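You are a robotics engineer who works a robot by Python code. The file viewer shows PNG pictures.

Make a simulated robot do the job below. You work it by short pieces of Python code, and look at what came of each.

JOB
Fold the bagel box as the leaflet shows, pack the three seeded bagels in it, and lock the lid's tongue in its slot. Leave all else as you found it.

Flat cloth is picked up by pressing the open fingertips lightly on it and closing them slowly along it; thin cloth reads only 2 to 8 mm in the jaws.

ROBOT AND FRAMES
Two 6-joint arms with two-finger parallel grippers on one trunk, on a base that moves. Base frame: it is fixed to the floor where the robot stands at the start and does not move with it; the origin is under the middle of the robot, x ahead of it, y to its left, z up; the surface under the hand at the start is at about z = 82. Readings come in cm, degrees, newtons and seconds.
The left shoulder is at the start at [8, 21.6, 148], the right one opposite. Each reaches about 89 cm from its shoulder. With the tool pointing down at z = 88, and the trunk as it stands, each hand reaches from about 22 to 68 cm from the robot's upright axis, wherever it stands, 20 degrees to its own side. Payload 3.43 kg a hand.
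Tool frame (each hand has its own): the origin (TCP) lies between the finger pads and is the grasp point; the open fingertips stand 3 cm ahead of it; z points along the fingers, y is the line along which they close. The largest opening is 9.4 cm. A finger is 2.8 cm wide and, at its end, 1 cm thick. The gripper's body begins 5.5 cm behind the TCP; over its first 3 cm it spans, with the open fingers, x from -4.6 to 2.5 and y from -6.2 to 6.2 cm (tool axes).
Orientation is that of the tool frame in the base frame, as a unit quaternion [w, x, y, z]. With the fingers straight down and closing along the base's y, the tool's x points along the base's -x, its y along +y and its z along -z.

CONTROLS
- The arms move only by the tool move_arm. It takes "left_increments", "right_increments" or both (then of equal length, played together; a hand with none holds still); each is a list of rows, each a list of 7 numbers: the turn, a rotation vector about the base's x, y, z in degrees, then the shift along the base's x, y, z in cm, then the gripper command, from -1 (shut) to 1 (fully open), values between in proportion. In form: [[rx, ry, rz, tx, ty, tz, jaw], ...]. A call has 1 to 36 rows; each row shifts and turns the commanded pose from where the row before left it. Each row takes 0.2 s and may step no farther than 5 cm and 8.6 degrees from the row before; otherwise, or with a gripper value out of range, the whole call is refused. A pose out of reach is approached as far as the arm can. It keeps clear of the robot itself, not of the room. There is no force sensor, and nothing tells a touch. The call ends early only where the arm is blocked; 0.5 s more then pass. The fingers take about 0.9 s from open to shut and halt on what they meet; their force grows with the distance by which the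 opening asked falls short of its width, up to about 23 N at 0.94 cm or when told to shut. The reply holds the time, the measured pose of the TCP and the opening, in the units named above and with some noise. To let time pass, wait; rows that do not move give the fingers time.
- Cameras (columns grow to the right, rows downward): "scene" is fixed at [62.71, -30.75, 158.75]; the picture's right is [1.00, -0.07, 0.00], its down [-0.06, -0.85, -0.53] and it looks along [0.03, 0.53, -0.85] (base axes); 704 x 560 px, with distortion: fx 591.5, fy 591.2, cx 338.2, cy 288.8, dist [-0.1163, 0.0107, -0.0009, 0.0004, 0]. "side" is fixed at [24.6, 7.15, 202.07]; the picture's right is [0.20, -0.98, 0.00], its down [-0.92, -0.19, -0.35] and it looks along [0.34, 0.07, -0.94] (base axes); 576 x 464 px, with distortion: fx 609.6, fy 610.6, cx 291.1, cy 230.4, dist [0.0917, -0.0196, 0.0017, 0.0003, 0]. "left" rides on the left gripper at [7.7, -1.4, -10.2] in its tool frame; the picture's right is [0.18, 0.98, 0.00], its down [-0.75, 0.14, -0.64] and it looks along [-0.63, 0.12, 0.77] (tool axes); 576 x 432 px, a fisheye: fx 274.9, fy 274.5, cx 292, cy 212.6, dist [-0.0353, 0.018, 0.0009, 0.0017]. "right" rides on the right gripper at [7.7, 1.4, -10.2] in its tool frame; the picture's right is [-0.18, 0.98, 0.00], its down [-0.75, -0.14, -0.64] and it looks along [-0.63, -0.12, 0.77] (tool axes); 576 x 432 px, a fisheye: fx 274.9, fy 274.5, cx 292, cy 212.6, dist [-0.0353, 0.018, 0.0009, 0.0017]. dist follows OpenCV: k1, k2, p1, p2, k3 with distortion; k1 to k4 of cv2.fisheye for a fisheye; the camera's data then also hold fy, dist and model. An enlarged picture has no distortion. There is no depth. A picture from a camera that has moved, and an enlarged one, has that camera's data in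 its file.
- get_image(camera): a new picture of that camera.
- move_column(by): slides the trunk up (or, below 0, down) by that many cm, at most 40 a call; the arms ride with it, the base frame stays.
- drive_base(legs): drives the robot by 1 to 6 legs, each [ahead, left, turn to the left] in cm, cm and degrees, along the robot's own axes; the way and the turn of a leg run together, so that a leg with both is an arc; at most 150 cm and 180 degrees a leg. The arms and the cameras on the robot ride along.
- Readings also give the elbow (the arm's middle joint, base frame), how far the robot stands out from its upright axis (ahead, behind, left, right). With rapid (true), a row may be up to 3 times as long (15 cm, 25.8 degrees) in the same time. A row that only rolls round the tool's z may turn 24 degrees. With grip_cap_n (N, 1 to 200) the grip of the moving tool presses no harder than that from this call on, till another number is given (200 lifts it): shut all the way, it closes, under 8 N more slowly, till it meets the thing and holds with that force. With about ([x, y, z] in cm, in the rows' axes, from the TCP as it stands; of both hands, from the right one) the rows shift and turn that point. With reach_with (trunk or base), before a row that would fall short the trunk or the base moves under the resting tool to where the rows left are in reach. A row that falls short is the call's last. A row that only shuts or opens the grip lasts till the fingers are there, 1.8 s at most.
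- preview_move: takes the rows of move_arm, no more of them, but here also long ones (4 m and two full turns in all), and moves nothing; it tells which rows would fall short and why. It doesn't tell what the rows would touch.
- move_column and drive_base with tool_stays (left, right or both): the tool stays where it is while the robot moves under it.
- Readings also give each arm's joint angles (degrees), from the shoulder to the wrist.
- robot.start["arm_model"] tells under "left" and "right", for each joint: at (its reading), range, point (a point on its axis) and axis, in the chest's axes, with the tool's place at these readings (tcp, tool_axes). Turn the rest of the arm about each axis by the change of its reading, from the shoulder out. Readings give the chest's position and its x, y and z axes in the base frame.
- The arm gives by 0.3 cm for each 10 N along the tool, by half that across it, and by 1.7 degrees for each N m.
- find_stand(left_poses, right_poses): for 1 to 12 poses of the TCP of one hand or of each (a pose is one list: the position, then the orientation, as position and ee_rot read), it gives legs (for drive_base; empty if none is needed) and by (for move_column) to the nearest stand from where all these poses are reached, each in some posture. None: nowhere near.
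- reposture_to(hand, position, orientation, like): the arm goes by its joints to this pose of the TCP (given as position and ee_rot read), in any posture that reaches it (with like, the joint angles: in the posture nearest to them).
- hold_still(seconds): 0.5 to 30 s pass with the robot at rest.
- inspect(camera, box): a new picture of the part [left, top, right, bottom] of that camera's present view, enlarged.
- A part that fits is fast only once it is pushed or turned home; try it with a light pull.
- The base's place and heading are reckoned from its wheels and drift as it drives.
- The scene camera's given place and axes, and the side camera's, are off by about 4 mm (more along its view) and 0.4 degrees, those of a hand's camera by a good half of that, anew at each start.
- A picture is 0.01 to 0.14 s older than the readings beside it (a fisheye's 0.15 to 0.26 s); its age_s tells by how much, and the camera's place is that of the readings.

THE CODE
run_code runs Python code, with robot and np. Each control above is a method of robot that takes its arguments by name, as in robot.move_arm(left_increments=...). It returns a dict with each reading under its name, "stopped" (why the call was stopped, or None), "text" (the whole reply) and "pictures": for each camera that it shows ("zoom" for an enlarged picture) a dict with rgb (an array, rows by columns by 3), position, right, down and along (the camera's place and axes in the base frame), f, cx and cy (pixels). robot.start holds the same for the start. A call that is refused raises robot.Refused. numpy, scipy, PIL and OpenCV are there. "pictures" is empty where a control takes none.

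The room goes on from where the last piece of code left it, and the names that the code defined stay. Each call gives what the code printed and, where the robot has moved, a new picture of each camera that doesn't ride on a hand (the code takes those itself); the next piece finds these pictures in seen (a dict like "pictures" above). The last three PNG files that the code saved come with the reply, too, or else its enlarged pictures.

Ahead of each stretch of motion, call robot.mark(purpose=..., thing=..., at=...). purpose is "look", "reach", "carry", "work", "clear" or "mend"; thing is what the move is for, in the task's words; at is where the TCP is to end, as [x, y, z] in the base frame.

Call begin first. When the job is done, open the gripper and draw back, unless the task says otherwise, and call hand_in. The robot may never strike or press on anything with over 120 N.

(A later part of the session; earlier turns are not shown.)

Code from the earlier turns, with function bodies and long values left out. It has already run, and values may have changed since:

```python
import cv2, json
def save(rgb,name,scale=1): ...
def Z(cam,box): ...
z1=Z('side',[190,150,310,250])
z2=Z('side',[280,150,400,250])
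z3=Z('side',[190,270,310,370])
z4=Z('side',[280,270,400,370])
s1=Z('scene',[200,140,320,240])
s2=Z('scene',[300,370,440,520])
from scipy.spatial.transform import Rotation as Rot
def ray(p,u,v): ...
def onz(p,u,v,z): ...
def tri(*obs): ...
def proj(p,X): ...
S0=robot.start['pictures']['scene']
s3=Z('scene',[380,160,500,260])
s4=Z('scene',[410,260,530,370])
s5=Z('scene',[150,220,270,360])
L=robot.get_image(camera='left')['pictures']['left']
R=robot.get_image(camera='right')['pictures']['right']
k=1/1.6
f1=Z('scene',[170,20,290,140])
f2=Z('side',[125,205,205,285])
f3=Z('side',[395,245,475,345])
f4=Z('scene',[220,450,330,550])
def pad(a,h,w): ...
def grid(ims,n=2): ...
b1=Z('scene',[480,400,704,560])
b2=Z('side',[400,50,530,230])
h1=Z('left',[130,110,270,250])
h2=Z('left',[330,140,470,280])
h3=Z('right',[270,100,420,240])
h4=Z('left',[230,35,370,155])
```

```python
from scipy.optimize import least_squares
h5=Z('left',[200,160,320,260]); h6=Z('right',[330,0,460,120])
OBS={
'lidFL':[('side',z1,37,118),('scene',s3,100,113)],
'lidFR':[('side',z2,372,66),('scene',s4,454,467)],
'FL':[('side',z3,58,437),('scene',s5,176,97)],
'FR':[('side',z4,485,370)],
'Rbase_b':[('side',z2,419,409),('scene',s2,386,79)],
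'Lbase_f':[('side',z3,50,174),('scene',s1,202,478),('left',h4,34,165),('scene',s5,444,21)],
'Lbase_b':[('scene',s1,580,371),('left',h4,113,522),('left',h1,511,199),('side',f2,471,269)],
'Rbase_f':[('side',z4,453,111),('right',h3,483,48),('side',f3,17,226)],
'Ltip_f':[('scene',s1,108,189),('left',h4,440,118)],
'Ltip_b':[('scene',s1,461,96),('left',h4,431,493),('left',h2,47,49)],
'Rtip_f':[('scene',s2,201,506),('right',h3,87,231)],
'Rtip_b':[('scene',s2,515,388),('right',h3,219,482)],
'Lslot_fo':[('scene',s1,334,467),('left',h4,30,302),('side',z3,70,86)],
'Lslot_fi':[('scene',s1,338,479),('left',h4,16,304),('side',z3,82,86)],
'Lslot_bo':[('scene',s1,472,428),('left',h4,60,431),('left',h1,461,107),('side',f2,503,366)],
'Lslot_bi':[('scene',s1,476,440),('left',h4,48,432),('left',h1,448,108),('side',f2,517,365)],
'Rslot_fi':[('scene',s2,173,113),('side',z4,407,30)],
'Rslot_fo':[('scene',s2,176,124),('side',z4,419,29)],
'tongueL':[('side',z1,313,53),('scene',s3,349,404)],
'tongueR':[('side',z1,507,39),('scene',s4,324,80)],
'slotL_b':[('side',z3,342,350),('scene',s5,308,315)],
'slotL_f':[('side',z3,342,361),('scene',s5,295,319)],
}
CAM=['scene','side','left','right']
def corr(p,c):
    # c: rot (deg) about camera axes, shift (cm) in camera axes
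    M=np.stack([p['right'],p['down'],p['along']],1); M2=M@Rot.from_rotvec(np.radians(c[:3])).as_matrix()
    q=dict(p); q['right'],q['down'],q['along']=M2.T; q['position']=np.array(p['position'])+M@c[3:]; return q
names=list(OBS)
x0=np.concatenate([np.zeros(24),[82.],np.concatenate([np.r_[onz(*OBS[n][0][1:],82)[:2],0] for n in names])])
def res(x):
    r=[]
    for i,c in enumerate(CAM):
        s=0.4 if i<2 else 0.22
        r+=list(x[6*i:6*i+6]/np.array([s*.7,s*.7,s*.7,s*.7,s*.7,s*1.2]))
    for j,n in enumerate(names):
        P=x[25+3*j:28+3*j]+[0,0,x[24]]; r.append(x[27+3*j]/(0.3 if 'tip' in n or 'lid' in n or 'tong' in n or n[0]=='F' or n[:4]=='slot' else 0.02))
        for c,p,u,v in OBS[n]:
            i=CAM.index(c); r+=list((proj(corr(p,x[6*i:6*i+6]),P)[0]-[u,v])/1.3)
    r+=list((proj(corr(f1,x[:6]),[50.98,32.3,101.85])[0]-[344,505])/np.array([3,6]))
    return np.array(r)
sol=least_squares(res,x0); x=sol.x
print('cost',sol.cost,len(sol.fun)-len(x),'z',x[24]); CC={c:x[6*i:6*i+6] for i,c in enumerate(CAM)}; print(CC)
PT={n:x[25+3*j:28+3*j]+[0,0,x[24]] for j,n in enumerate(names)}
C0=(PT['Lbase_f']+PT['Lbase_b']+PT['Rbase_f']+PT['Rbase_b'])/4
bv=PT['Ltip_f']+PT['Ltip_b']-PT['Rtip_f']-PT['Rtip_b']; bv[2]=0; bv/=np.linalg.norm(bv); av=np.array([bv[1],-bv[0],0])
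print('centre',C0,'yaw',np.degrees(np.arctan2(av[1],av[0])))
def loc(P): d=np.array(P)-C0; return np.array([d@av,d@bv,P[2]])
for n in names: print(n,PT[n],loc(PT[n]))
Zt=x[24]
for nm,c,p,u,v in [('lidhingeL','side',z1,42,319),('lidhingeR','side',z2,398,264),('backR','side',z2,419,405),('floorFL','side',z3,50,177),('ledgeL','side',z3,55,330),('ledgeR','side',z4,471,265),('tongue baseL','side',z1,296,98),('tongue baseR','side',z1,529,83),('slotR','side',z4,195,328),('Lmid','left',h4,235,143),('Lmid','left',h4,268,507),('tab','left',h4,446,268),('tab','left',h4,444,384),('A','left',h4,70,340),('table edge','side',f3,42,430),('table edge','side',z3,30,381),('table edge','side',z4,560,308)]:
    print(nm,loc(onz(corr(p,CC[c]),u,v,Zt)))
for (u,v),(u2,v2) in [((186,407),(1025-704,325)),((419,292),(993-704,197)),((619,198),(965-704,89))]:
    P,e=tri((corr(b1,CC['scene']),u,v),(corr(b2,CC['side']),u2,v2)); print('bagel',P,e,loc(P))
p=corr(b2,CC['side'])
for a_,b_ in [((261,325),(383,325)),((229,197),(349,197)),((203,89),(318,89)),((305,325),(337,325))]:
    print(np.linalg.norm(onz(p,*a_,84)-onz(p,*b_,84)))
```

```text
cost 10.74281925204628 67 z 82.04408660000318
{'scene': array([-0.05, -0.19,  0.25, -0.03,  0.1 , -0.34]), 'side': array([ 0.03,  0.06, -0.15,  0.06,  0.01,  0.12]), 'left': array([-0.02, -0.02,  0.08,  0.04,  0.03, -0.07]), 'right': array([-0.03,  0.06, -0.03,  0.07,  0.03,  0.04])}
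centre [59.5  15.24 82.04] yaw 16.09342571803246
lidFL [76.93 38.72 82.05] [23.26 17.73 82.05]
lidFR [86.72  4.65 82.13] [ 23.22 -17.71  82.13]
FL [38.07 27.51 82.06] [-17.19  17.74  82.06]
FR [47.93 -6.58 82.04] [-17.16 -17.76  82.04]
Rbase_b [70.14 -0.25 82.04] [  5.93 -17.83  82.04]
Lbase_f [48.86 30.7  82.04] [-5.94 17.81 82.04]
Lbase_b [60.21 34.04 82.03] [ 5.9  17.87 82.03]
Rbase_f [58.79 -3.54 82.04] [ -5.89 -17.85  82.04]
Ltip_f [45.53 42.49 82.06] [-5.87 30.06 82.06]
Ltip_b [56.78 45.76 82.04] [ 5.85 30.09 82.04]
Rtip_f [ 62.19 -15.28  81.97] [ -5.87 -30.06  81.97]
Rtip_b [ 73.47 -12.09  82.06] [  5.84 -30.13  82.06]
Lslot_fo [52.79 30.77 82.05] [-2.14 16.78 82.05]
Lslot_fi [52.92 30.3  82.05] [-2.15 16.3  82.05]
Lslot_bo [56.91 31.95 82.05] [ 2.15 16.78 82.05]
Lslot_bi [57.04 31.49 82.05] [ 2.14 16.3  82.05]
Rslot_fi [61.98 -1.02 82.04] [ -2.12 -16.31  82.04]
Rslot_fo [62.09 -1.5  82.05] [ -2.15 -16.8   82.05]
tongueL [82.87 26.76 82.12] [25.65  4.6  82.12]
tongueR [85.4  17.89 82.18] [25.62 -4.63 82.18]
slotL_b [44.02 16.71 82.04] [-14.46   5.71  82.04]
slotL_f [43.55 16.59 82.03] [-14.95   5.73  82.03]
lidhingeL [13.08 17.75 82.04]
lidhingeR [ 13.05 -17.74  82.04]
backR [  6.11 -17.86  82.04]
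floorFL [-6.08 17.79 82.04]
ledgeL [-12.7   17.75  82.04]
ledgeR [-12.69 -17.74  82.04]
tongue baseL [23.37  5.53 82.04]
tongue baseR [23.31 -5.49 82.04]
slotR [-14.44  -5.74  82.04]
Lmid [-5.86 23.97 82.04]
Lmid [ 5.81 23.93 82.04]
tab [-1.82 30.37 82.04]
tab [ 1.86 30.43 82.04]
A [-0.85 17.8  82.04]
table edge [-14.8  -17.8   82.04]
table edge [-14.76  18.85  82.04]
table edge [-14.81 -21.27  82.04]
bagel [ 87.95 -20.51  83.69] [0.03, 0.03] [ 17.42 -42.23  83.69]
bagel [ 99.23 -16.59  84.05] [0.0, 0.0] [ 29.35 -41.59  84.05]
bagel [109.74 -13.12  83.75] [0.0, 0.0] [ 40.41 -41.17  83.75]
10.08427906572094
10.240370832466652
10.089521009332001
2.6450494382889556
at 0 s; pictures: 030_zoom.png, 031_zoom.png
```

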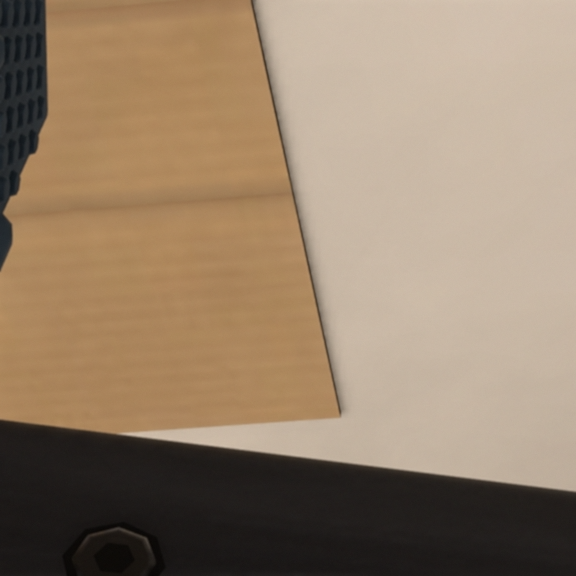

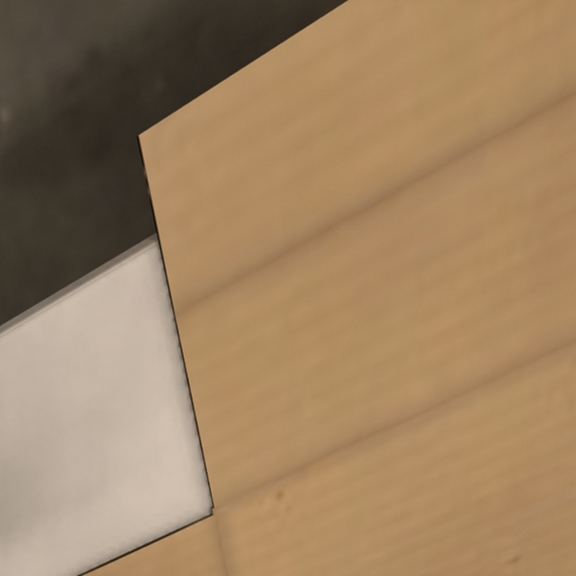

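```python
AM=robot.start['arm_model']
JI=[0,1,3,4,5,6]
def fk(hand,q):
    m=AM[hand]; Rm=np.eye(3); t=np.zeros(3); pts=[]
    for i in range(7):
        p=np.array(m['point'][i]); pts.append(Rm@p+t)
        if i==2: continue
        ax=np.array(m['axis'][i]); ax=ax/np.linalg.norm(ax)
        Ri=Rot.from_rotvec(ax*np.radians(q[i]-m['at'][i])).as_matrix()
        t=Rm@(p-Ri@p)+t; Rm=Rm@Ri
    return Rm@np.array(m['tcp'])+t, Rm@np.array(m['tool_axes']).T, pts
def ik(hand,P,Rt,q0=None):
    m=AM[hand]; rg=np.array(m['range'])[JI]; q0=np.array(m['at'] if q0 is None else q0,float)
    def f(x):
        q=np.zeros(7); q[JI]=x; p,Rm,_=fk(hand,q)
        return np.r_[p-P,20*Rot.from_matrix(Rm@Rt.T).as_rotvec()]
    s=least_squares(f,np.clip(q0[JI],rg[:,0]+.3,rg[:,1]-.3),bounds=(rg[:,0]-.2,rg[:,1]+.2),xtol=1e-6,ftol=1e-6)
    q=np.zeros(7); q[JI]=s.x; return q,float(np.linalg.norm(s.fun))
def tool(z,y):
    z=np.array(z,float); z/=np.linalg.norm(z); y=np.array(y,float); y-=z*(y@z); y/=np.linalg.norm(y); return np.stack([np.cross(y,z),y,z],1)
def rx(d): return Rot.from_euler('x',d,degrees=True).as_matrix()
def ry(d): return Rot.from_euler('y',d,degrees=True).as_matrix()
def rz(d): return Rot.from_euler('z',d,degrees=True).as_matrix()
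DOWN=tool([0,0,-1],[0,1,0])
for z in (20,30,40): print(z,onz(S0,166,480,z),onz(S0,160,555,z))
tests=[('L tip','left',[0,26,85],DOWN),('L top','left',[0,17,97],DOWN),('L in60','left',[0,12,91],rx(60)@DOWN),('L out45','left',[0,18,88],rx(-45)@DOWN),('R hold','right',[0,-4,85],DOWN),
('ledge45','right',[-19,0,82],ry(-45)@rz(90)@DOWN),('ledge','right',[-5,0,93],rz(90)@DOWN),('lid far','right',[22,0,85],rz(90)@DOWN),('lid side','right',[20,-14,85],DOWN),('lid top','right',[6,0,101],rz(90)@DOWN),('lid tilt','right',[-2,0,95],ry(-40)@rz(90)@DOWN),
('bag1','right',[14,-42,86],ry(-20)@rz(90)@DOWN),('bag3','right',[37,-41,86],ry(-20)@rz(90)@DOWN),('bag3v','right',[37,-41,86],rz(90)@DOWN)]
for (sa,sb,sz) in [(-50,0,148),(-50,0,138),(-45,-3,145),(-45,-3,135),(-42,-8,135)]:
    print('stand',sa,sb,sz)
    for n,h,P,Rt in tests:
        q,e=ik(h,np.array(P,float)-[sa,sb,sz],Rt); print('  ',n,round(e,1),q.round(0))
```

```text
20 [24.57  5.61 20.  ] [ 24.27 -11.28  20.  ]
30 [27.32  2.99 30.  ] [ 27.04 -12.68  30.  ]
40 [30.06  0.37 40.  ] [ 29.81 -14.08  40.  ]
stand -50 0 148
   L tip 0.0 [  6.  12.   0.  70.   0. -82.  -6.]
   L top 0.0 [  -6.   11.    0.   93.    0. -104.    6.]
   L in60 0.1 [-33.  41.   0.  12. -47. -95.  47.]
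   L out45 0.0 [ 15.  16.   0.  59.  43. -89. -21.]
   R hold 0.0 [-23.  18.   0.  61.   0. -80.  23.]
   ledge45 0.0 [-68. -13.   0.  81. -50. -59.   2.]
   ledge 0.0 [-30.  12.   0.  86.   0. -97. -60.]
   lid far 9.1 [-19.  50.   0.  12.  -0. -48. -71.]
   lid side 5.6 [ -7.  48.   0.  12.   0. -51.   7.]
   lid top 0.0 [ -24.   29.    0.   74.    0. -103.  -66.]
   lid tilt 0.0 [-39.  -2.   0.  97. -27. -64. -46.]
   bag1 0.0 [  23.   41.    0.   22.   11.  -45. -119.]
   bag3 15.6 [  15.   51.    0.   12.    6.  -28. -108.]
   bag3v 18.5 [  14.   53.    0.   12.   -0.  -40. -104.]
stand -50 0 138
   L tip 0.0 [   6.   11.    0.   90.    0. -101.   -6.]
   L top 2.1 [  -6.   13.    0.  107.    0. -115.    6.]
   L in60 0.5 [ -33.   25.    0.   62.  -54. -115.   21.]
   L out45 0.0 [  15.   13.    0.   82.   45. -104.   -7.]
   R hold 0.0 [-23.  16.   0.  83.   0. -99.  23.]
   ledge45 0.0 [-68. -19.   0. 105. -44. -72. -13.]
   ledge 0.0 [ -30.   14.    0.  100.    0. -114.  -60.]
   lid far 4.9 [-19.  57.   0.  12.   0. -61. -71.]
   lid side 1.5 [ -7.  56.   0.  12.   0. -66.   7.]
   lid top 1.2 [ -24.   32.    0.   85.    0. -115.  -66.]
   lid tilt 0.0 [-39.   0.   0. 113. -24. -81. -54.]
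   bag1 0.0 [  23.   30.    0.   61.    8.  -72. -114.]
   bag3 11.1 [  15.   58.    0.   12.    6.  -36. -108.]
   bag3v 14.5 [  14.   60.    0.   12.   -0.  -49. -104.]
stand -45 -3 145
   L tip 0.0 [ 11.   4.   0.  87.   0. -90. -11.]
   L top 0.0 [  -2.    4.    0.  108.    0. -112.    2.]
   L in60 0.0 [ -33.   17.    0.   61.  -51. -111.   29.]
   L out45 0.0 [  21.    7.    0.   76.   42. -100.  -19.]
   R hold 0.0 [-29.  11.   0.  77.   0. -88.  29.]
   ledge45 0.0 [-82. -13.   0.  87. -47. -73.   6.]
   ledge 0.0 [ -37.    8.    0.   96.    0. -104.  -53.]
   lid far 5.2 [-23.  51.   0.  12.   0. -54. -67.]
   lid side 1.4 [-11.  49.   0.  12.   0. -59.  10.]
   lid top 0.0 [ -30.   25.    0.   86.    0. -111.  -60.]
   lid tilt 0.0 [-48.  -4.   0. 105. -30. -74. -40.]
   bag1 0.0 [  22.   21.    0.   63.    8.  -65. -114.]
   bag3 9.8 [  13.   52.    0.   13.    6.  -33. -107.]
   bag3v 13.1 [  13.   54.    0.   12.   -0.  -46. -103.]
stand -45 -3 135
   L tip 0.0 [  11.    4.    0.  104.    0. -108.  -11.]
   L top 4.5 [  -2.    3.    0.  123.    0. -115.    2.]
   L in60 2.9 [ -33.   11.    0.   86.  -60. -115.   11.]
   L out45 0.0 [  21.    6.    0.   96.   46. -113.   -6.]
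   R hold 0.0 [ -29.   11.    0.   95.    0. -106.   29.]
   ledge45 0.0 [-82. -17.   0. 109. -45. -85.  -7.]
   ledge 1.9 [ -37.   10.    0.  110.    0. -115.  -53.]
   lid far 1.5 [-23.  59.   0.  12.   0. -69. -67.]
   lid side 0.0 [-11.  40.   0.  48.   0. -89.  10.]
   lid top 4.1 [ -30.   26.    0.   98.    0. -115.  -60.]
   lid tilt 0.0 [-48.  -1.   0. 119. -29. -90. -49.]
   bag1 0.0 [  22.   19.    0.   83.    7.  -84. -111.]
   bag3 5.6 [  14.   59.    0.   12.    6.  -44. -106.]
   bag3v 9.5 [  13.   61.    0.   12.   -0.  -57. -103.]
stand -42 -8 135
   L tip 0.0 [  20.    2.    0.  107.   -0. -109.  -20.]
   L top 4.7 [   6.   -2.    0.  128.    0. -115.   -6.]
   L in60 2.0 [ -29.    3.    0.   96.  -61. -115.    6.]
   L out45 1.5 [  29.    4.    0.   98.   45. -115.  -12.]
   R hold 0.0 [ -37.   12.    0.   94.    0. -106.   37.]
   ledge45 0.0 [-89.  -9.   0. 102. -45. -91.  -3.]
   ledge 1.7 [ -46.   11.    0.  108.    0. -115.  -44.]
   lid far 1.1 [-28.  59.   0.  12.   0. -69. -62.]
   lid side 0.0 [-16.  36.   0.  56.   0. -92.  16.]
   lid top 4.0 [ -36.   27.    0.   97.    0. -115.  -54.]
   lid tilt 0.0 [-57.   3.   0. 116. -33. -93. -42.]
   bag1 0.0 [  17.   12.    0.   93.    6.  -86. -106.]
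   bag3 2.6 [  10.   59.    0.   12.    4.  -47. -102.]
   bag3v 6.7 [  9.  61.   0.  12.  -0. -61. -99.]
at 0 s; pictures: none, as the robot has not moved
```

```python
YAW0=np.degrees(np.arctan2(av[1],av[0]))
robot.mark(purpose='reach',thing='bagel box',at=[72.0,3.9,98.5])
r=robot.drive_base(legs=[[13.7,-0.2,16.3]])
print(r['text'])
L=robot.get_image(camera='left')['pictures']['left']; R=robot.get_image(camera='right')['pictures']['right']
save(grid([L['rgb'],R['rgb']]),'a.png',1.3)
```

```text
time: 2.5
left_position: [51.87, 52.52, 104.67]
left_ee_rot: [0.001, -0.143, 0.99, 0.001]
left_finger_gap: 9.4
left_joint angles: [20.7, 19.3, 0.0, 96.0, 0.0, -115.2, -20.7]
left_elbow: [27.56, 34.06, 115.1]
right_position: [72.59, 4.02, 98.45]
right_ee_rot: [-0.001, -0.143, 0.99, 0.0]
right_finger_gap: 9.38
right_joint angles: [-8.2, 23.1, 0.0, 78.7, 0.0, -101.9, 8.2]
right_elbow: [43.52, -9.35, 116.26]
trunk travel left (down, up): [-81.1, 2.9]
robot x, y, heading: [13.9, 1.56, 16.6]
stands out: [61.7, 40.0, 44.0, 34.0]
chest position: [13.73, 1.79, 147.97]
chest axes: [[0.9592, 0.2827, -0.0013], [-0.2827, 0.9592, -0.0003], [0.0011, 0.0007, 1.0]]
at 2 s; pictures: scene, side, a.png
```

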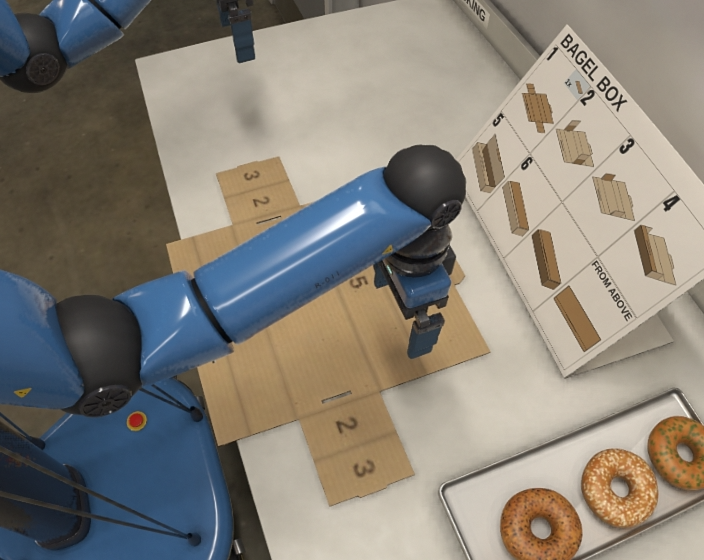

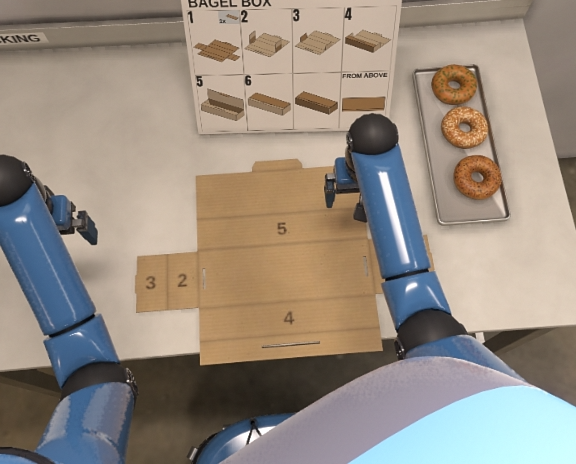

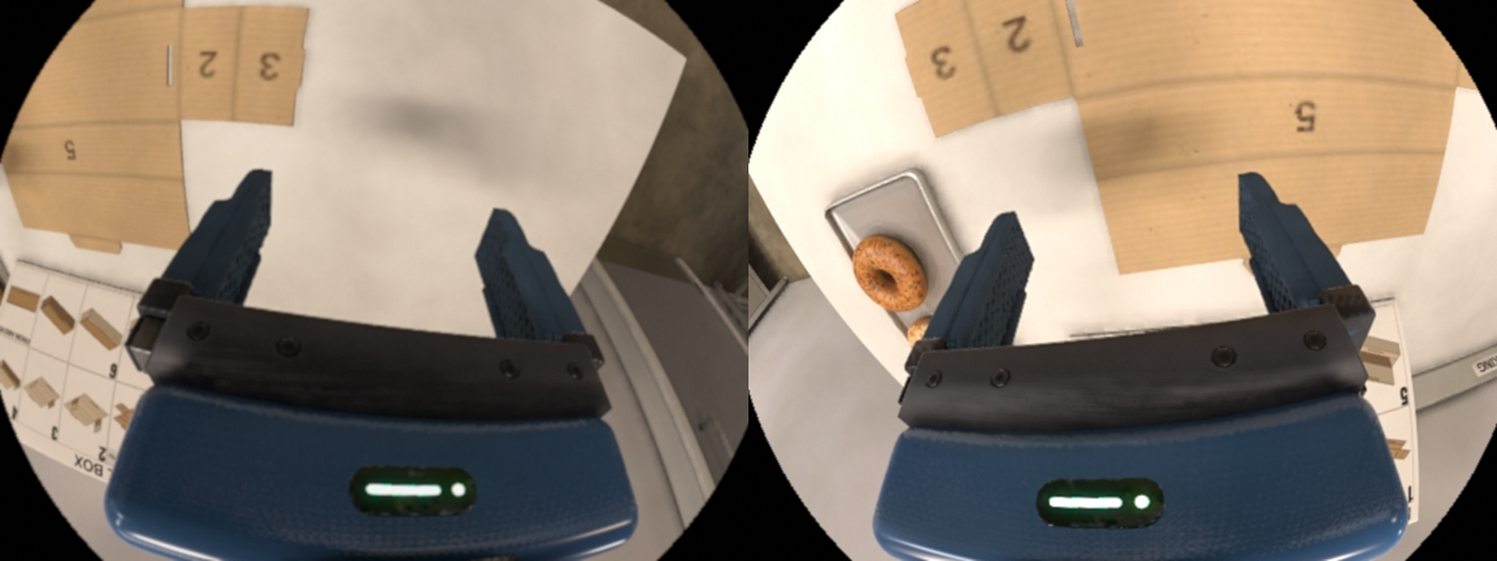

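```python
def ZC(cam,box): return corr(Z(cam,box),CC[cam])
def IMG(cam): return corr(robot.get_image(camera=cam)['pictures'][cam],CC[cam])
def W(a,b,z): return np.array([*(C0+a*av+b*bv)[:2],z])
def draw(p,pts,col=(255,0,0),img=None,rad=3):
    im=p['rgb'].copy() if img is None else img
    for u,v in proj(p,np.array(pts)):
        if abs(u)<5000 and abs(v)<5000: cv2.circle(im,(int(round(u*16)),int(round(v*16))),rad*16,col,1,cv2.LINE_AA,4)
    return im
g1=ZC('left',[115,0,245,110]); g2=ZC('right',[100,0,270,130]); g3=ZC('right',[240,130,360,230]); g4=ZC('right',[480,40,576,200])
pp=list(PT.values())
save(grid([draw(g,pp,rad=6) for g in (g1,g2,g3,g4)]),'a.png')
```

```text
at 2 s; pictures: a.png
```

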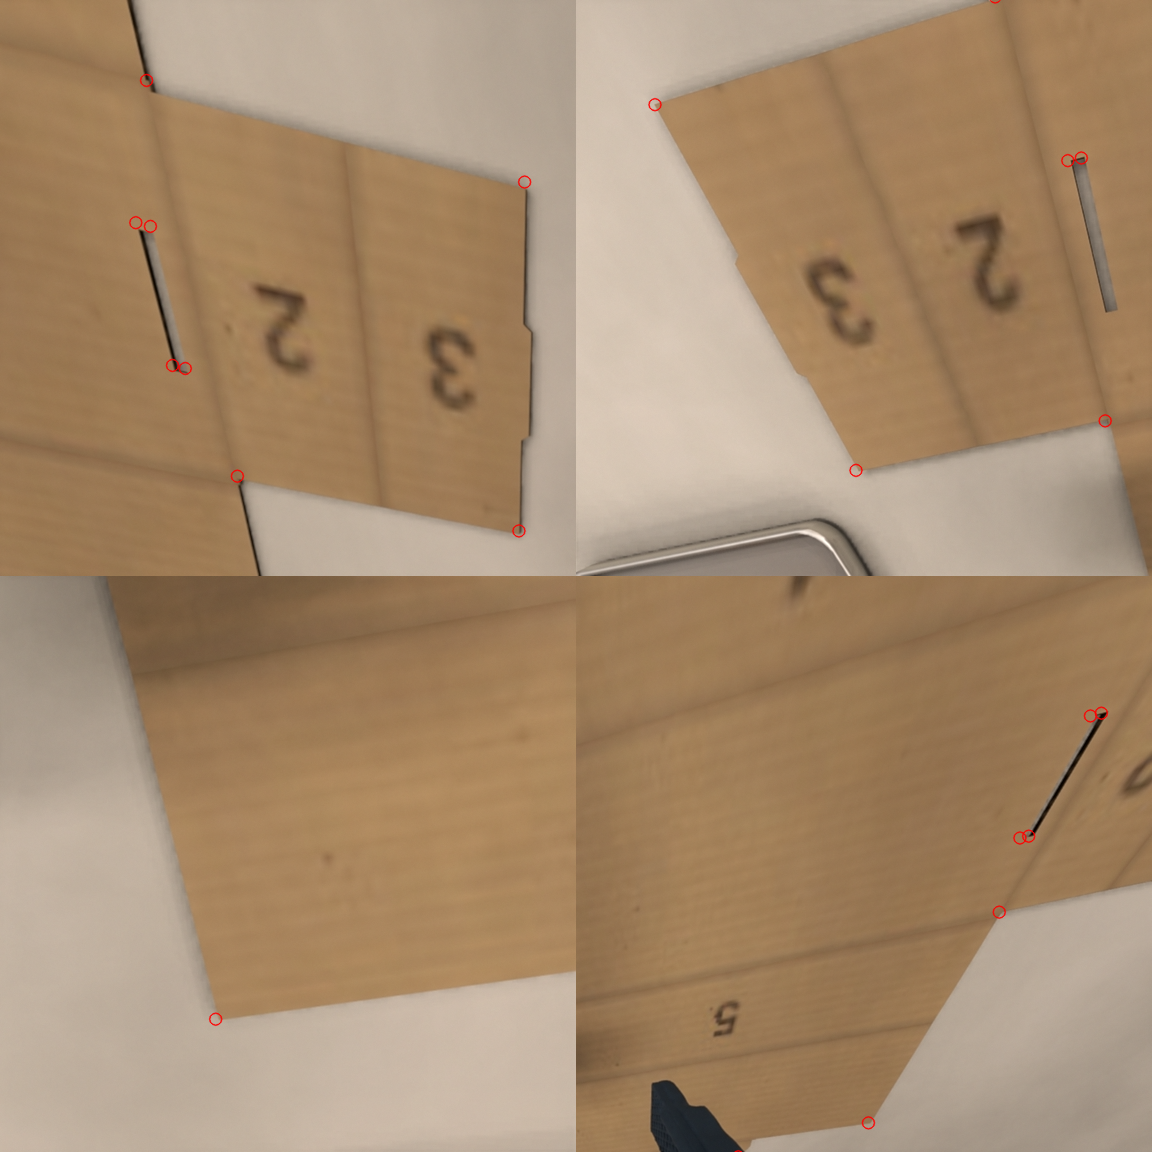

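```python
for n,g,u,v in [('Lbase_f',g1,152,91),('Ltip_f',g1,526,189),('Ltip_b',g1,519,534),('Lbase_b',g1,239,481),('Rtip_f',g2,659-576,104),('Rtip_b',g2,860-576,471),('Rbase_b',g2,1107-576,421),('lidFR',g3,218,1020-576),('lidFL',g4,870-576,1123-576)]:
    print(n,loc(onz(g,u,v,Zt))-loc(PT[n]))
# box frame (a,b,z) <-> odometry frame
OD={'c':C0.copy()+0.15*av+0.12*bv,'yaw':YAW0}
def B2O(P): return np.array([OD['c'][0],OD['c'][1],0])+rz(OD['yaw'])@np.array(P,float)
def O2B(P): return rz(-OD['yaw'])@(np.array(P,float)-[OD['c'][0],OD['c'][1],0])
def q2R(q): return Rot.from_quat([q[1],q[2],q[3],q[0]]).as_matrix()
def cam2box(p,hand):
    q=dict(p)
    if hand: Rm=rz(-OD['yaw']); q['position']=O2B(p['position'])
    else: Rm=rz(-YAW0); q['position']=loc(p['position'])
    for k_ in ('right','down','along'): q[k_]=Rm@np.array(p[k_])
    return q
def ZB(cam,box): return cam2box(ZC(cam,box),cam in('left','right'))
def IB(cam): return cam2box(IMG(cam),cam in('left','right'))
LAST=r
CMD={}
def meas(h,r=None):
    r=r or LAST; return O2B(r[h+'_position']), rz(-OD['yaw'])@q2R(r[h+'_ee_rot'])
def resync(hs=('left','right')):
    for h in hs:
        P,Rm=meas(h); CMD[h]=[P,Rm,CMD[h][2] if h in CMD else 9.4]
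resync()
def jaw(g): return float(np.clip(g/9.4*2-1,-1,1))
def slerp(R0,R1,t): return Rot.from_rotvec(Rot.from_matrix(R1@R0.T).as_rotvec()*t).as_matrix()@R0
def ang(R0,R1): return np.degrees(np.linalg.norm(Rot.from_matrix(R1@R0.T).as_rotvec()))
def seg(p0,p1,step=3.5,astep=7.5,n=None):
    n=n or max(1,int(np.ceil(max(np.linalg.norm(np.array(p1[0])-p0[0])/step,ang(p0[1],p1[1])/astep))))
    return [[np.array(p0[0])+(np.array(p1[0])-p0[0])*i/n,slerp(p0[1],p1[1],i/n),p0[2]+(p1[2]-p0[2])*i/n] for i in range(1,n+1)]
def path(h,wps,step=3.5,astep=7.5,start=None):
    out=[]; cur=start or CMD[h]
    for w in wps:
        w3=[np.array(w[0],float),w[1],w[2]]
        out+=seg(cur,w3,w[3] if len(w)>3 else step,astep); cur=w3
    return out
def rows(h,ps,start=None):
    cur=start or CMD[h]; Rm=rz(OD['yaw']); out=[]
    for p in ps:
        out.append([*np.degrees(Rm@Rot.from_matrix(p[1]@cur[1].T).as_rotvec()),*(Rm@(np.array(p[0])-cur[0])),jaw(p[2])]); cur=p
    return [[float(v) for v in o] for o in out]
def status(hs=('left','right')):
    for h in hs:
        P,Rm=meas(h); print(h,'at',P,'err',P-CMD[h][0],'rot err',np.degrees(Rot.from_matrix(Rm@CMD[h][1].T).as_rotvec()),'gap',LAST[h+'_finger_gap'],'q',LAST[h+'_joint angles'])
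def go(left=None,right=None,preview=False,quiet=False,**kw):
    global LAST
    ps={h:list(p) for h,p in (('left',left),('right',right)) if p}
    n=max(len(p) for p in ps.values())
    for h in ps: ps[h]+= [ps[h][-1]]*(n-len(ps[h]))
    if preview:
        st={h:CMD[h] for h in ps}
        print(n,'rows',robot.preview_move(**{h+'_increments':rows(h,p[:36]) for h,p in ps.items()})['text']); return
    for i in range(0,n,36):
        LAST=robot.move_arm(**{h+'_increments':rows(h,p[i:i+36]) for h,p in ps.items()},**kw)
        for h,p in ps.items(): CMD[h]=[np.array(p[i:i+36][-1][0],float),p[i:i+36][-1][1],p[i:i+36][-1][2]]
        if LAST['stopped']: print('STOPPED',LAST['stopped']); print(LAST['text']); break
    if not quiet: status(list(ps))
    return LAST
def mark(purpose,thing,P): robot.mark(purpose=purpose,thing=thing,at=[round(float(v),1) for v in B2O(P)])
def at(pt,Rm,off,g):
    # pose that puts the tool-frame point off at pt
    return [np.array(pt,float)-Rm@np.array(off,float),Rm,g]
status()
RL=rx(-4)@DOWN
print(RL@[0,1,0],RL@[0,0,1])
```

```text
Lbase_f [0.22 0.12 0.01]
Ltip_f [ 0.17  0.07 -0.01]
Ltip_b [0.15 0.03 0.  ]
Lbase_b [0.2  0.05 0.01]
Rtip_f [0.05 0.2  0.08]
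Rtip_b [ 0.09  0.17 -0.02]
Rbase_b [ 0.04  0.1  -0.  ]
lidFR [ 0.12  0.05 -0.08]
lidFL [ 0.13  0.27 -0.01]
left at [  2.85  37.82 104.67] err [0. 0. 0.] rot err [0. 0. 0.] gap 9.4 q [20.7, 19.3, 0.0, 96.0, 0.0, -115.2, -20.7]
right at [  9.32 -14.52  98.45] err [0. 0. 0.] rot err [0. 0. 0.] gap 9.38 q [-8.2, 23.1, 0.0, 78.7, 0.0, -101.9, 8.2]
[ 0.    1.   -0.07] [ 0.   -0.07 -1.  ]
at 2 s; pictures: none, as the robot has not moved
```

```python
gL=6.4
pl=at([0,31.0,82.45],RL,[0,gL/2,3],gL)
pr=[np.array([0,-9,85.45]),DOWN,9.4]
PL=path('left',[[pl[0]+[0,0.5,3],RL,gL,3.5],pl+[1.5]]); PR=path('right',[[pr[0]+[0,0,3],DOWN,9.4,2.9],pr+[1.5]])
go(PL,PR,preview=True)
mark('reach','left end wall of the box',pl[0])
go(PL,PR)
L=IB('left'); R=IB('right'); save(grid([L['rgb'],R['rgb']]),'a.png',1.3)
```

```text
9 rows every row is in reach
left at [-0.08 28.02 85.66] err [-0.08 -0.   -0.01] rot err [ 0.05 -0.14 -0.22] gap 6.4 q [11.1, 9.1, 0.0, 75.7, 3.9, -85.4, -12.0]
right at [-0.26 -9.05 85.47] err [-0.26 -0.05  0.02] rot err [-0.03 -0.23 -0.11] gap 9.38 q [-17.8, 10.7, 0.0, 73.3, -0.1, -84.0, 18.3]
at 5 s; pictures: scene, side, a.png
```

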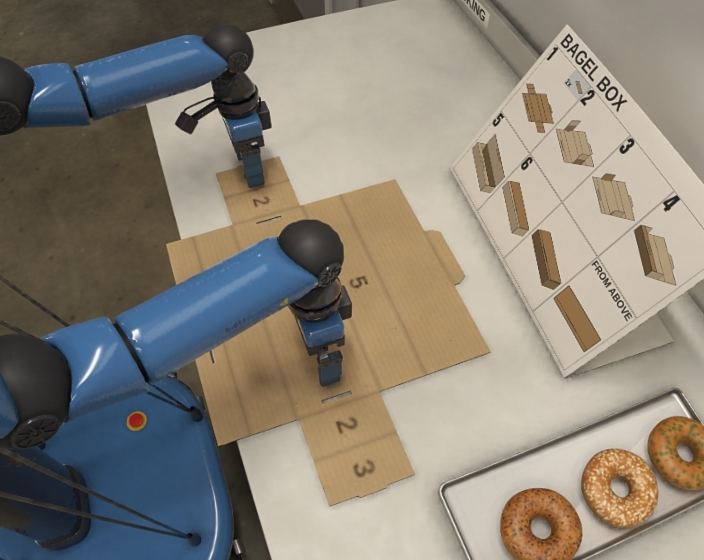

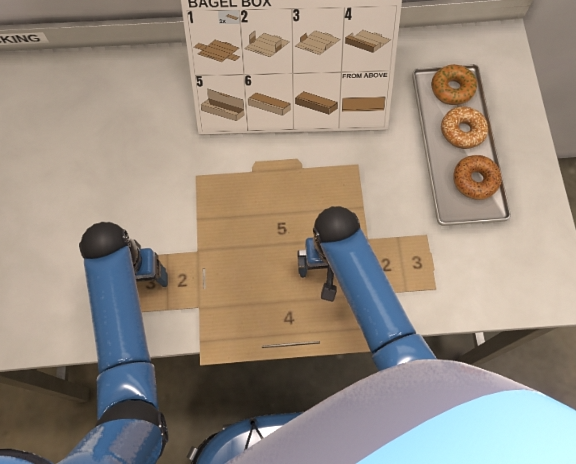

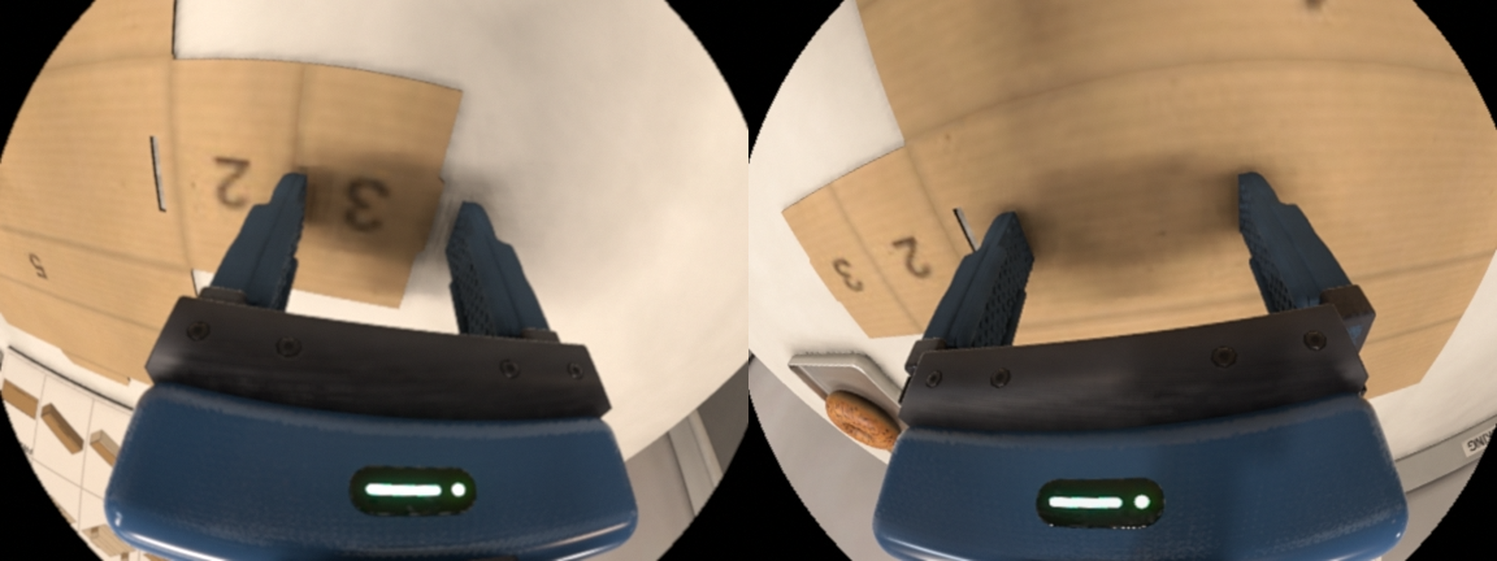

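```python
def tipz(h,off): 
    P,Rm=meas(h); return P+Rm@np.array(off)
def shift(h,d,n=1,g=None):
    c=CMD[h]; return seg(c,[c[0]+np.array(d,float),c[1],c[2] if g is None else g],n=n)
mark('work','left end wall of the box',[0,28,85])
go(shift('left',[0,0,-0.5]),shift('right',[0,0,-0.5]))
print(tipz('left',[0,gL/2,3]),tipz('right',[0,0,3]))
g1=ZB('left',[300,120,400,220]); save(draw(g1,[tipz('left',[1.25,gL/2,3]),tipz('left',[-1.25,gL/2,3]),[-1.8,30.42,82.05],[1.8,30.42,82.05],[-1.8,30.42,81.78],[1.8,30.42,81.78]],rad=5),'a.png')
```

```text
left at [-0.14 28.07 85.23] err [-0.14  0.05  0.06] rot err [ 0.05 -0.14 -0.22] gap 6.4 q [11.2, 9.3, 0.0, 74.6, 3.9, -84.6, -12.0]
right at [-0.2  -9.   85.39] err [-0.2   0.    0.44] rot err [ 0.1  -0.13 -0.11] gap 9.36 q [-17.6, 10.8, 0.0, 72.6, 0.0, -83.3, 18.1]
[-0.12 31.05 82.02] [-0.2  -8.99 82.39]
at 5 s; pictures: scene, side, a.png
```

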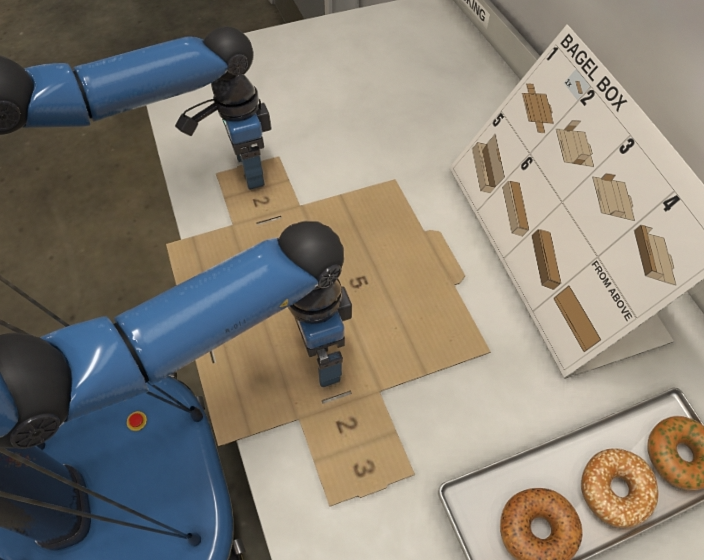

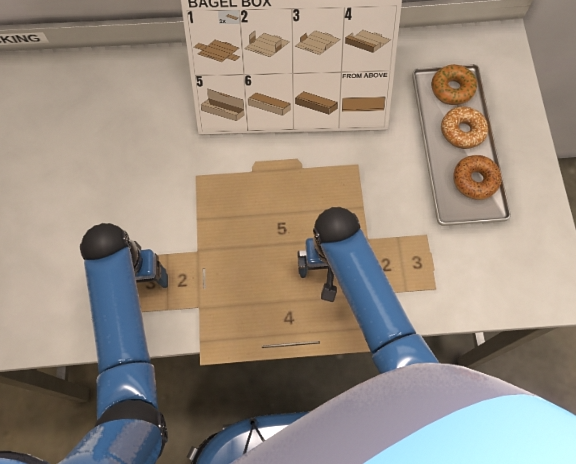

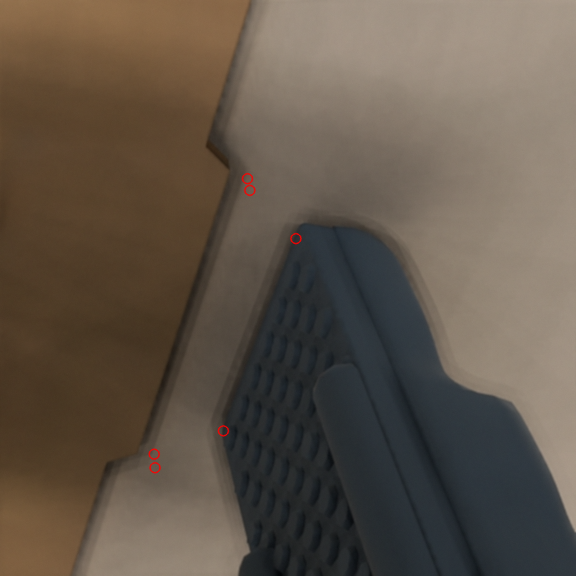

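```python
ZT=82.0; ZB_=82.32
for u,v in [(229,170),(140,452),(207,146),(106,463)]: print('tab',onz(g1,u,v,ZB_))
for u,v in [(301,228),(224,425)]: print('pad',onz(g1,u,v,82.02))
g2=ZB('left',[90,20,240,240]); g3=ZB('left',[210,30,370,250])
save(grid([g2['rgb'],g3['rgb']]),'a.png')
```

```text
tab [-2.08 30.1  82.32]
tab [ 1.44 30.14 82.32]
tab [-2.28 29.82 82.32]
tab [ 1.68 29.8  82.32]
pad [-1.49 31.07 82.02]
pad [ 1.06 31.04 82.02]
at 5 s; pictures: a.png
```

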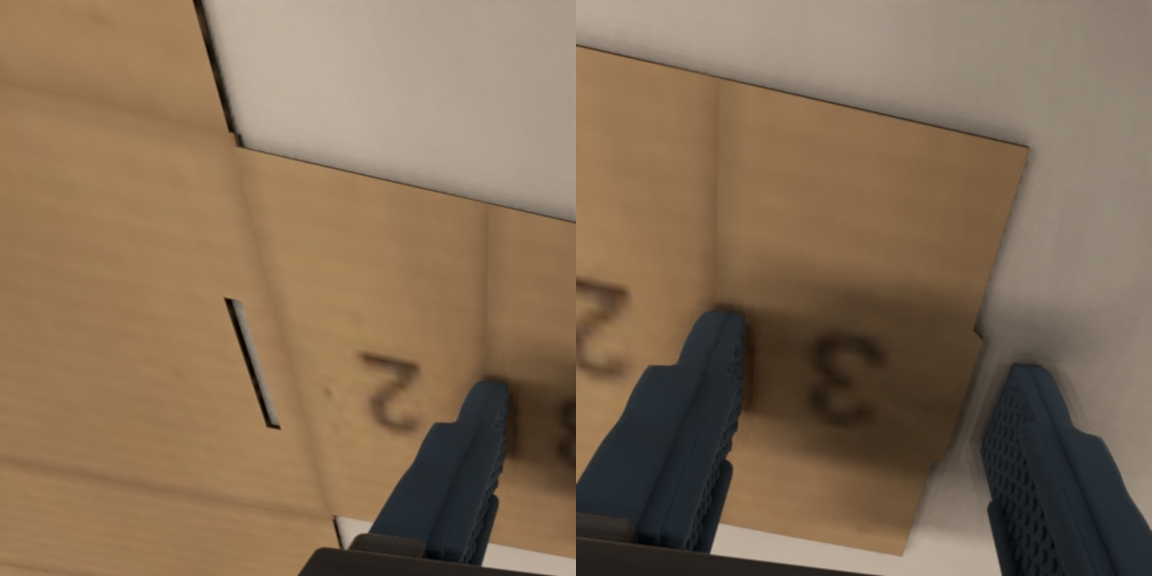

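```python
for nm,g,u,v in [('A',g2,236,147),('A',g2,333,516),('B',g3,720-576,79),('B',g2,487,300),('slot',g2,224,298),('slot',g2,242,300),('tip',g3,1027-576,147),('tip',g3,903-576,555)]: print(nm,onz(g,u,v,ZB_))
off=[0,gL/2,3]
def tipcmd(h,off): return CMD[h][0]+CMD[h][1]@np.array(off)
print(tipcmd('left',off))
bt=30.07; Lf=12.45
ps=[at([0,bt+0.35,81.98],RL,off,gL),at([0,bt-0.1,81.98],RL,off,gL)]
go(ps)
ps=[at([0,bt-0.1-0.72*y*y/Lf,82+y],RL,off,gL) for y in (0.3,0.8,1.5,2.2,3.0)]
go(ps)
L=IB('left'); R=IB('right'); z=ZB('scene',[190,110,320,240]); save(grid([L['rgb'],R['rgb'],z['rgb']]),'a.png')
```

```text
A [-6.05 17.83 82.32]
A [ 5.47 17.81 82.32]
B [-6.04 23.82 82.32]
B [-3.83 23.81 82.32]
slot [-2.39 16.3  82.32]
slot [-2.44 16.82 82.32]
tip [-6.06 29.74 82.32]
tip [ 5.38 29.82 82.32]
[ 0.   31.   81.95]
left at [-0.31 26.94 85.3 ] err [-0.31 -0.05  0.1 ] rot err [ 0.24 -0.4  -0.09] gap 6.55 q [9.8, 8.8, 0.0, 75.1, 3.7, -84.4, -10.6]
left at [-0.21 26.54 88.22] err [-0.21  0.07  0.  ] rot err [ 0.27 -0.17 -0.1 ] gap 6.53 q [8.9, 7.9, 0.0, 81.8, 3.5, -90.1, -9.3]
at 7 s; pictures: scene, side, a.png
```

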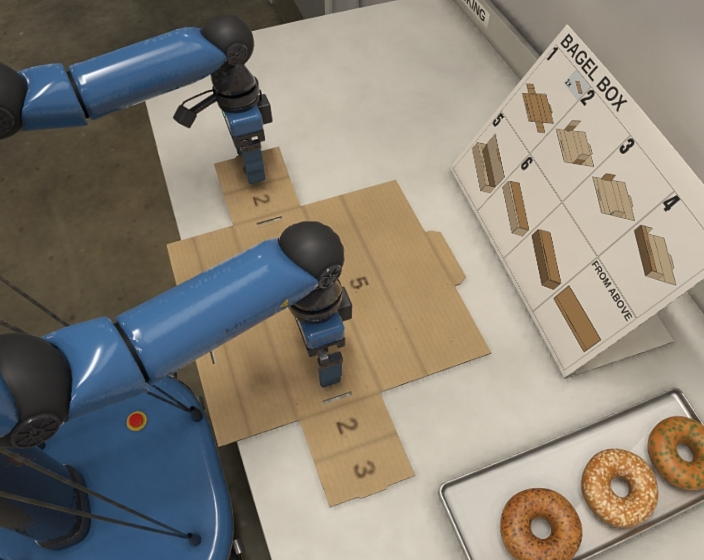

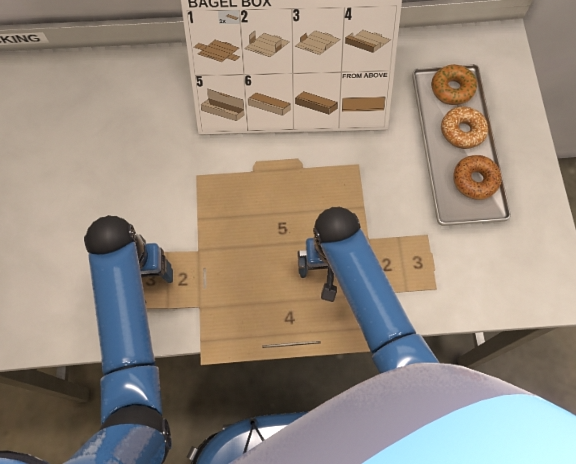

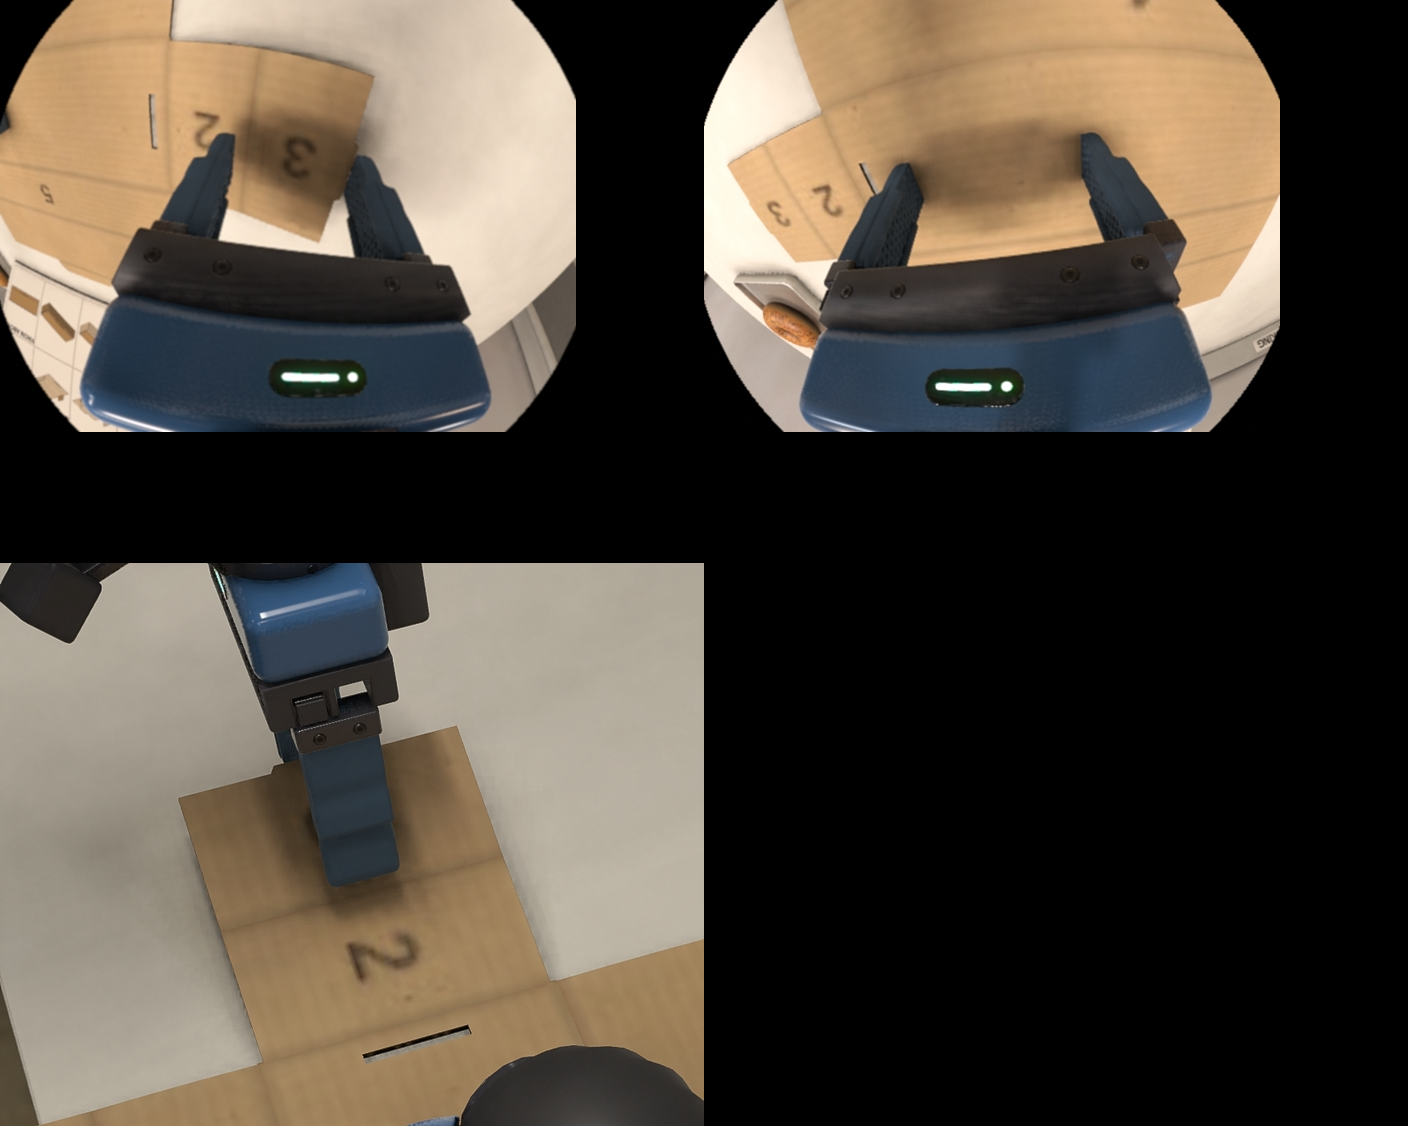

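```python
G=dict(A=17.8,h2=6.1,h3=6.1,tab=0.33,w=5.85,f=6.08,fw=6.6,led=4.47,bw=6.95,lid=10.2,ton=2.32,hl=17.7)
ST=dict(a=0.,b=0.,yaw=0.,z=ZB_,LA=0.,LB=0.,RA=0.,RB=0.,F=0.,E=0.,K=0.,D=0.,T=0.,pitch=0.,roll=0.)
def model(s):
    # points on the inner (printed) face, hinges on that face
    P={}; c=lambda d:np.cos(np.radians(d)); sn=lambda d:np.sin(np.radians(d))
    for S,sg in (('L',1),('R',-1)):
        A=np.array([0,sg*G['A'],0.]); d2=np.array([0,sg*c(s[S+'A']),sn(s[S+'A'])]); t=s[S+'A']+s[S+'B']; d3=np.array([0,sg*c(t),sn(t)])
        B=A+G['h2']*d2; T=B+G['h3']*d3
        for e,x in (('f',-1),('b',1)):
            X=np.array([x,0,0.])
            P[S+'A'+e]=A+G['w']*X; P[S+'B'+e]=B+G['w']*X; P[S+'T'+e]=T+G['w']*X; P[S+'t0'+e]=T+2.05*X; P[S+'t1'+e]=T+G['tab']*d3+1.8*X
            P[S+'si'+e]=np.array([2.14*x,sg*16.25,0]); P[S+'so'+e]=np.array([2.14*x,sg*16.74,0])
    for e,y in (('l',1),('r',-1)):
        Y=np.array([0,y,0.]); hl=G['hl']
        F0=np.array([-G['f'],0,0]); d1=np.array([-c(s['F']),0,sn(s['F'])]); t=s['F']+s['E']; d2=np.array([-c(t),0,sn(t)])
        F1=F0+G['fw']*d1; P['F0'+e]=F0+hl*Y; P['F1'+e]=F1+hl*Y; P['F2'+e]=F1+G['led']*d2+hl*Y; P['S0'+e]=F1+1.75*d2+5.72*Y; P['S1'+e]=F1+2.24*d2+5.72*Y
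        K0=np.array([G['f'],0,0]); d1=np.array([c(s['K']),0,sn(s['K'])]); t=s['K']+s['D']; d2=np.array([c(t),0,sn(t)]); t+=s['T']; d3=np.array([c(t),0,sn(t)])
        K1=K0+G['bw']*d1; K2=K1+G['lid']*d2; P['K0'+e]=K0+hl*Y; P['K1'+e]=K1+hl*Y; P['K2'+e]=K2+hl*Y
        P['T0'+e]=K2+5.5*Y; P['T1'+e]=K2+0.95*d3+5.5*Y; P['T2'+e]=K2+G['ton']*d3+4.6*Y
    Rm=rz(s['yaw'])@ry(s['pitch'])@rx(s['roll'])
    return {k:Rm@v+[s['a'],s['b'],s['z']] for k,v in P.items()}
EDG=[]
for S in 'LR':
    EDG+=[[S+'Af',S+'Bf',S+'Tf',S+'t0f',S+'t1f',S+'t1b',S+'t0b',S+'Tb',S+'Bb',S+'Ab',S+'Af'],[S+'Bf',S+'Bb'],[S+'sif',S+'sib',S+'sob',S+'sof',S+'sif']]
EDG+=[['F0l','F1l','F2l','F2r','F1r','F0r','F0l'],['F1l','F1r'],['S0l','S1l','S1r','S0r','S0l'],['K0l','K1l','K2l','K2r','K1r','K0r','K0l'],['K1l','K1r'],['T0l','T1l','T2l','T2r','T1r','T0r']]
def over(p,s=None,col=(0,255,255)):
    M=model(s or ST); im=p['rgb'].copy(); ov=im.copy()
    for e in EDG:
        for i in range(len(e)-1):
            X=np.linspace(M[e[i]],M[e[i+1]],14); dep=(X-p['position'])@p['along']
            X=X[dep>(0.5 if 'dist' not in p else -2)]
            if len(X)<2: continue
            uv=proj(p,X); uv=uv[np.abs(uv).max(1)<4000]
            if len(uv)>1: cv2.polylines(ov,[np.round(uv*16).astype(np.int32)],False,col,1,cv2.LINE_AA,4)
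    return cv2.addWeighted(ov,0.6,im,0.4,0)
def fit(obs,keys,s=None,show=True):
    s=dict(s or ST)
    def f(x):
        s2=dict(s); s2.update(zip(keys,x)); M=model(s2); r=[]
        for n,p,u,v in obs:
            o,d=ray(p,u,v); w=M[n]-o; r+=list(w-d*(w@d))
        return np.array(r)
    so=least_squares(f,[s[k] for k in keys]); s.update(zip(keys,so.x))
    if show: print({k:round(float(s[k]),2) for k in keys},'res',np.linalg.norm(so.fun.reshape(-1,3),axis=1))
    return s
g2=ZB('left',[120,20,390,260])
ST['LA']=8;ST['LB']=10;ST['b']=-0.2
save(grid([over(z),over(g2)]),'a.png')
print(tipz('left',[0,6.53/2,3]))
```

```text
[-0.2  29.6  85.01]
at 7 s; pictures: a.png
```

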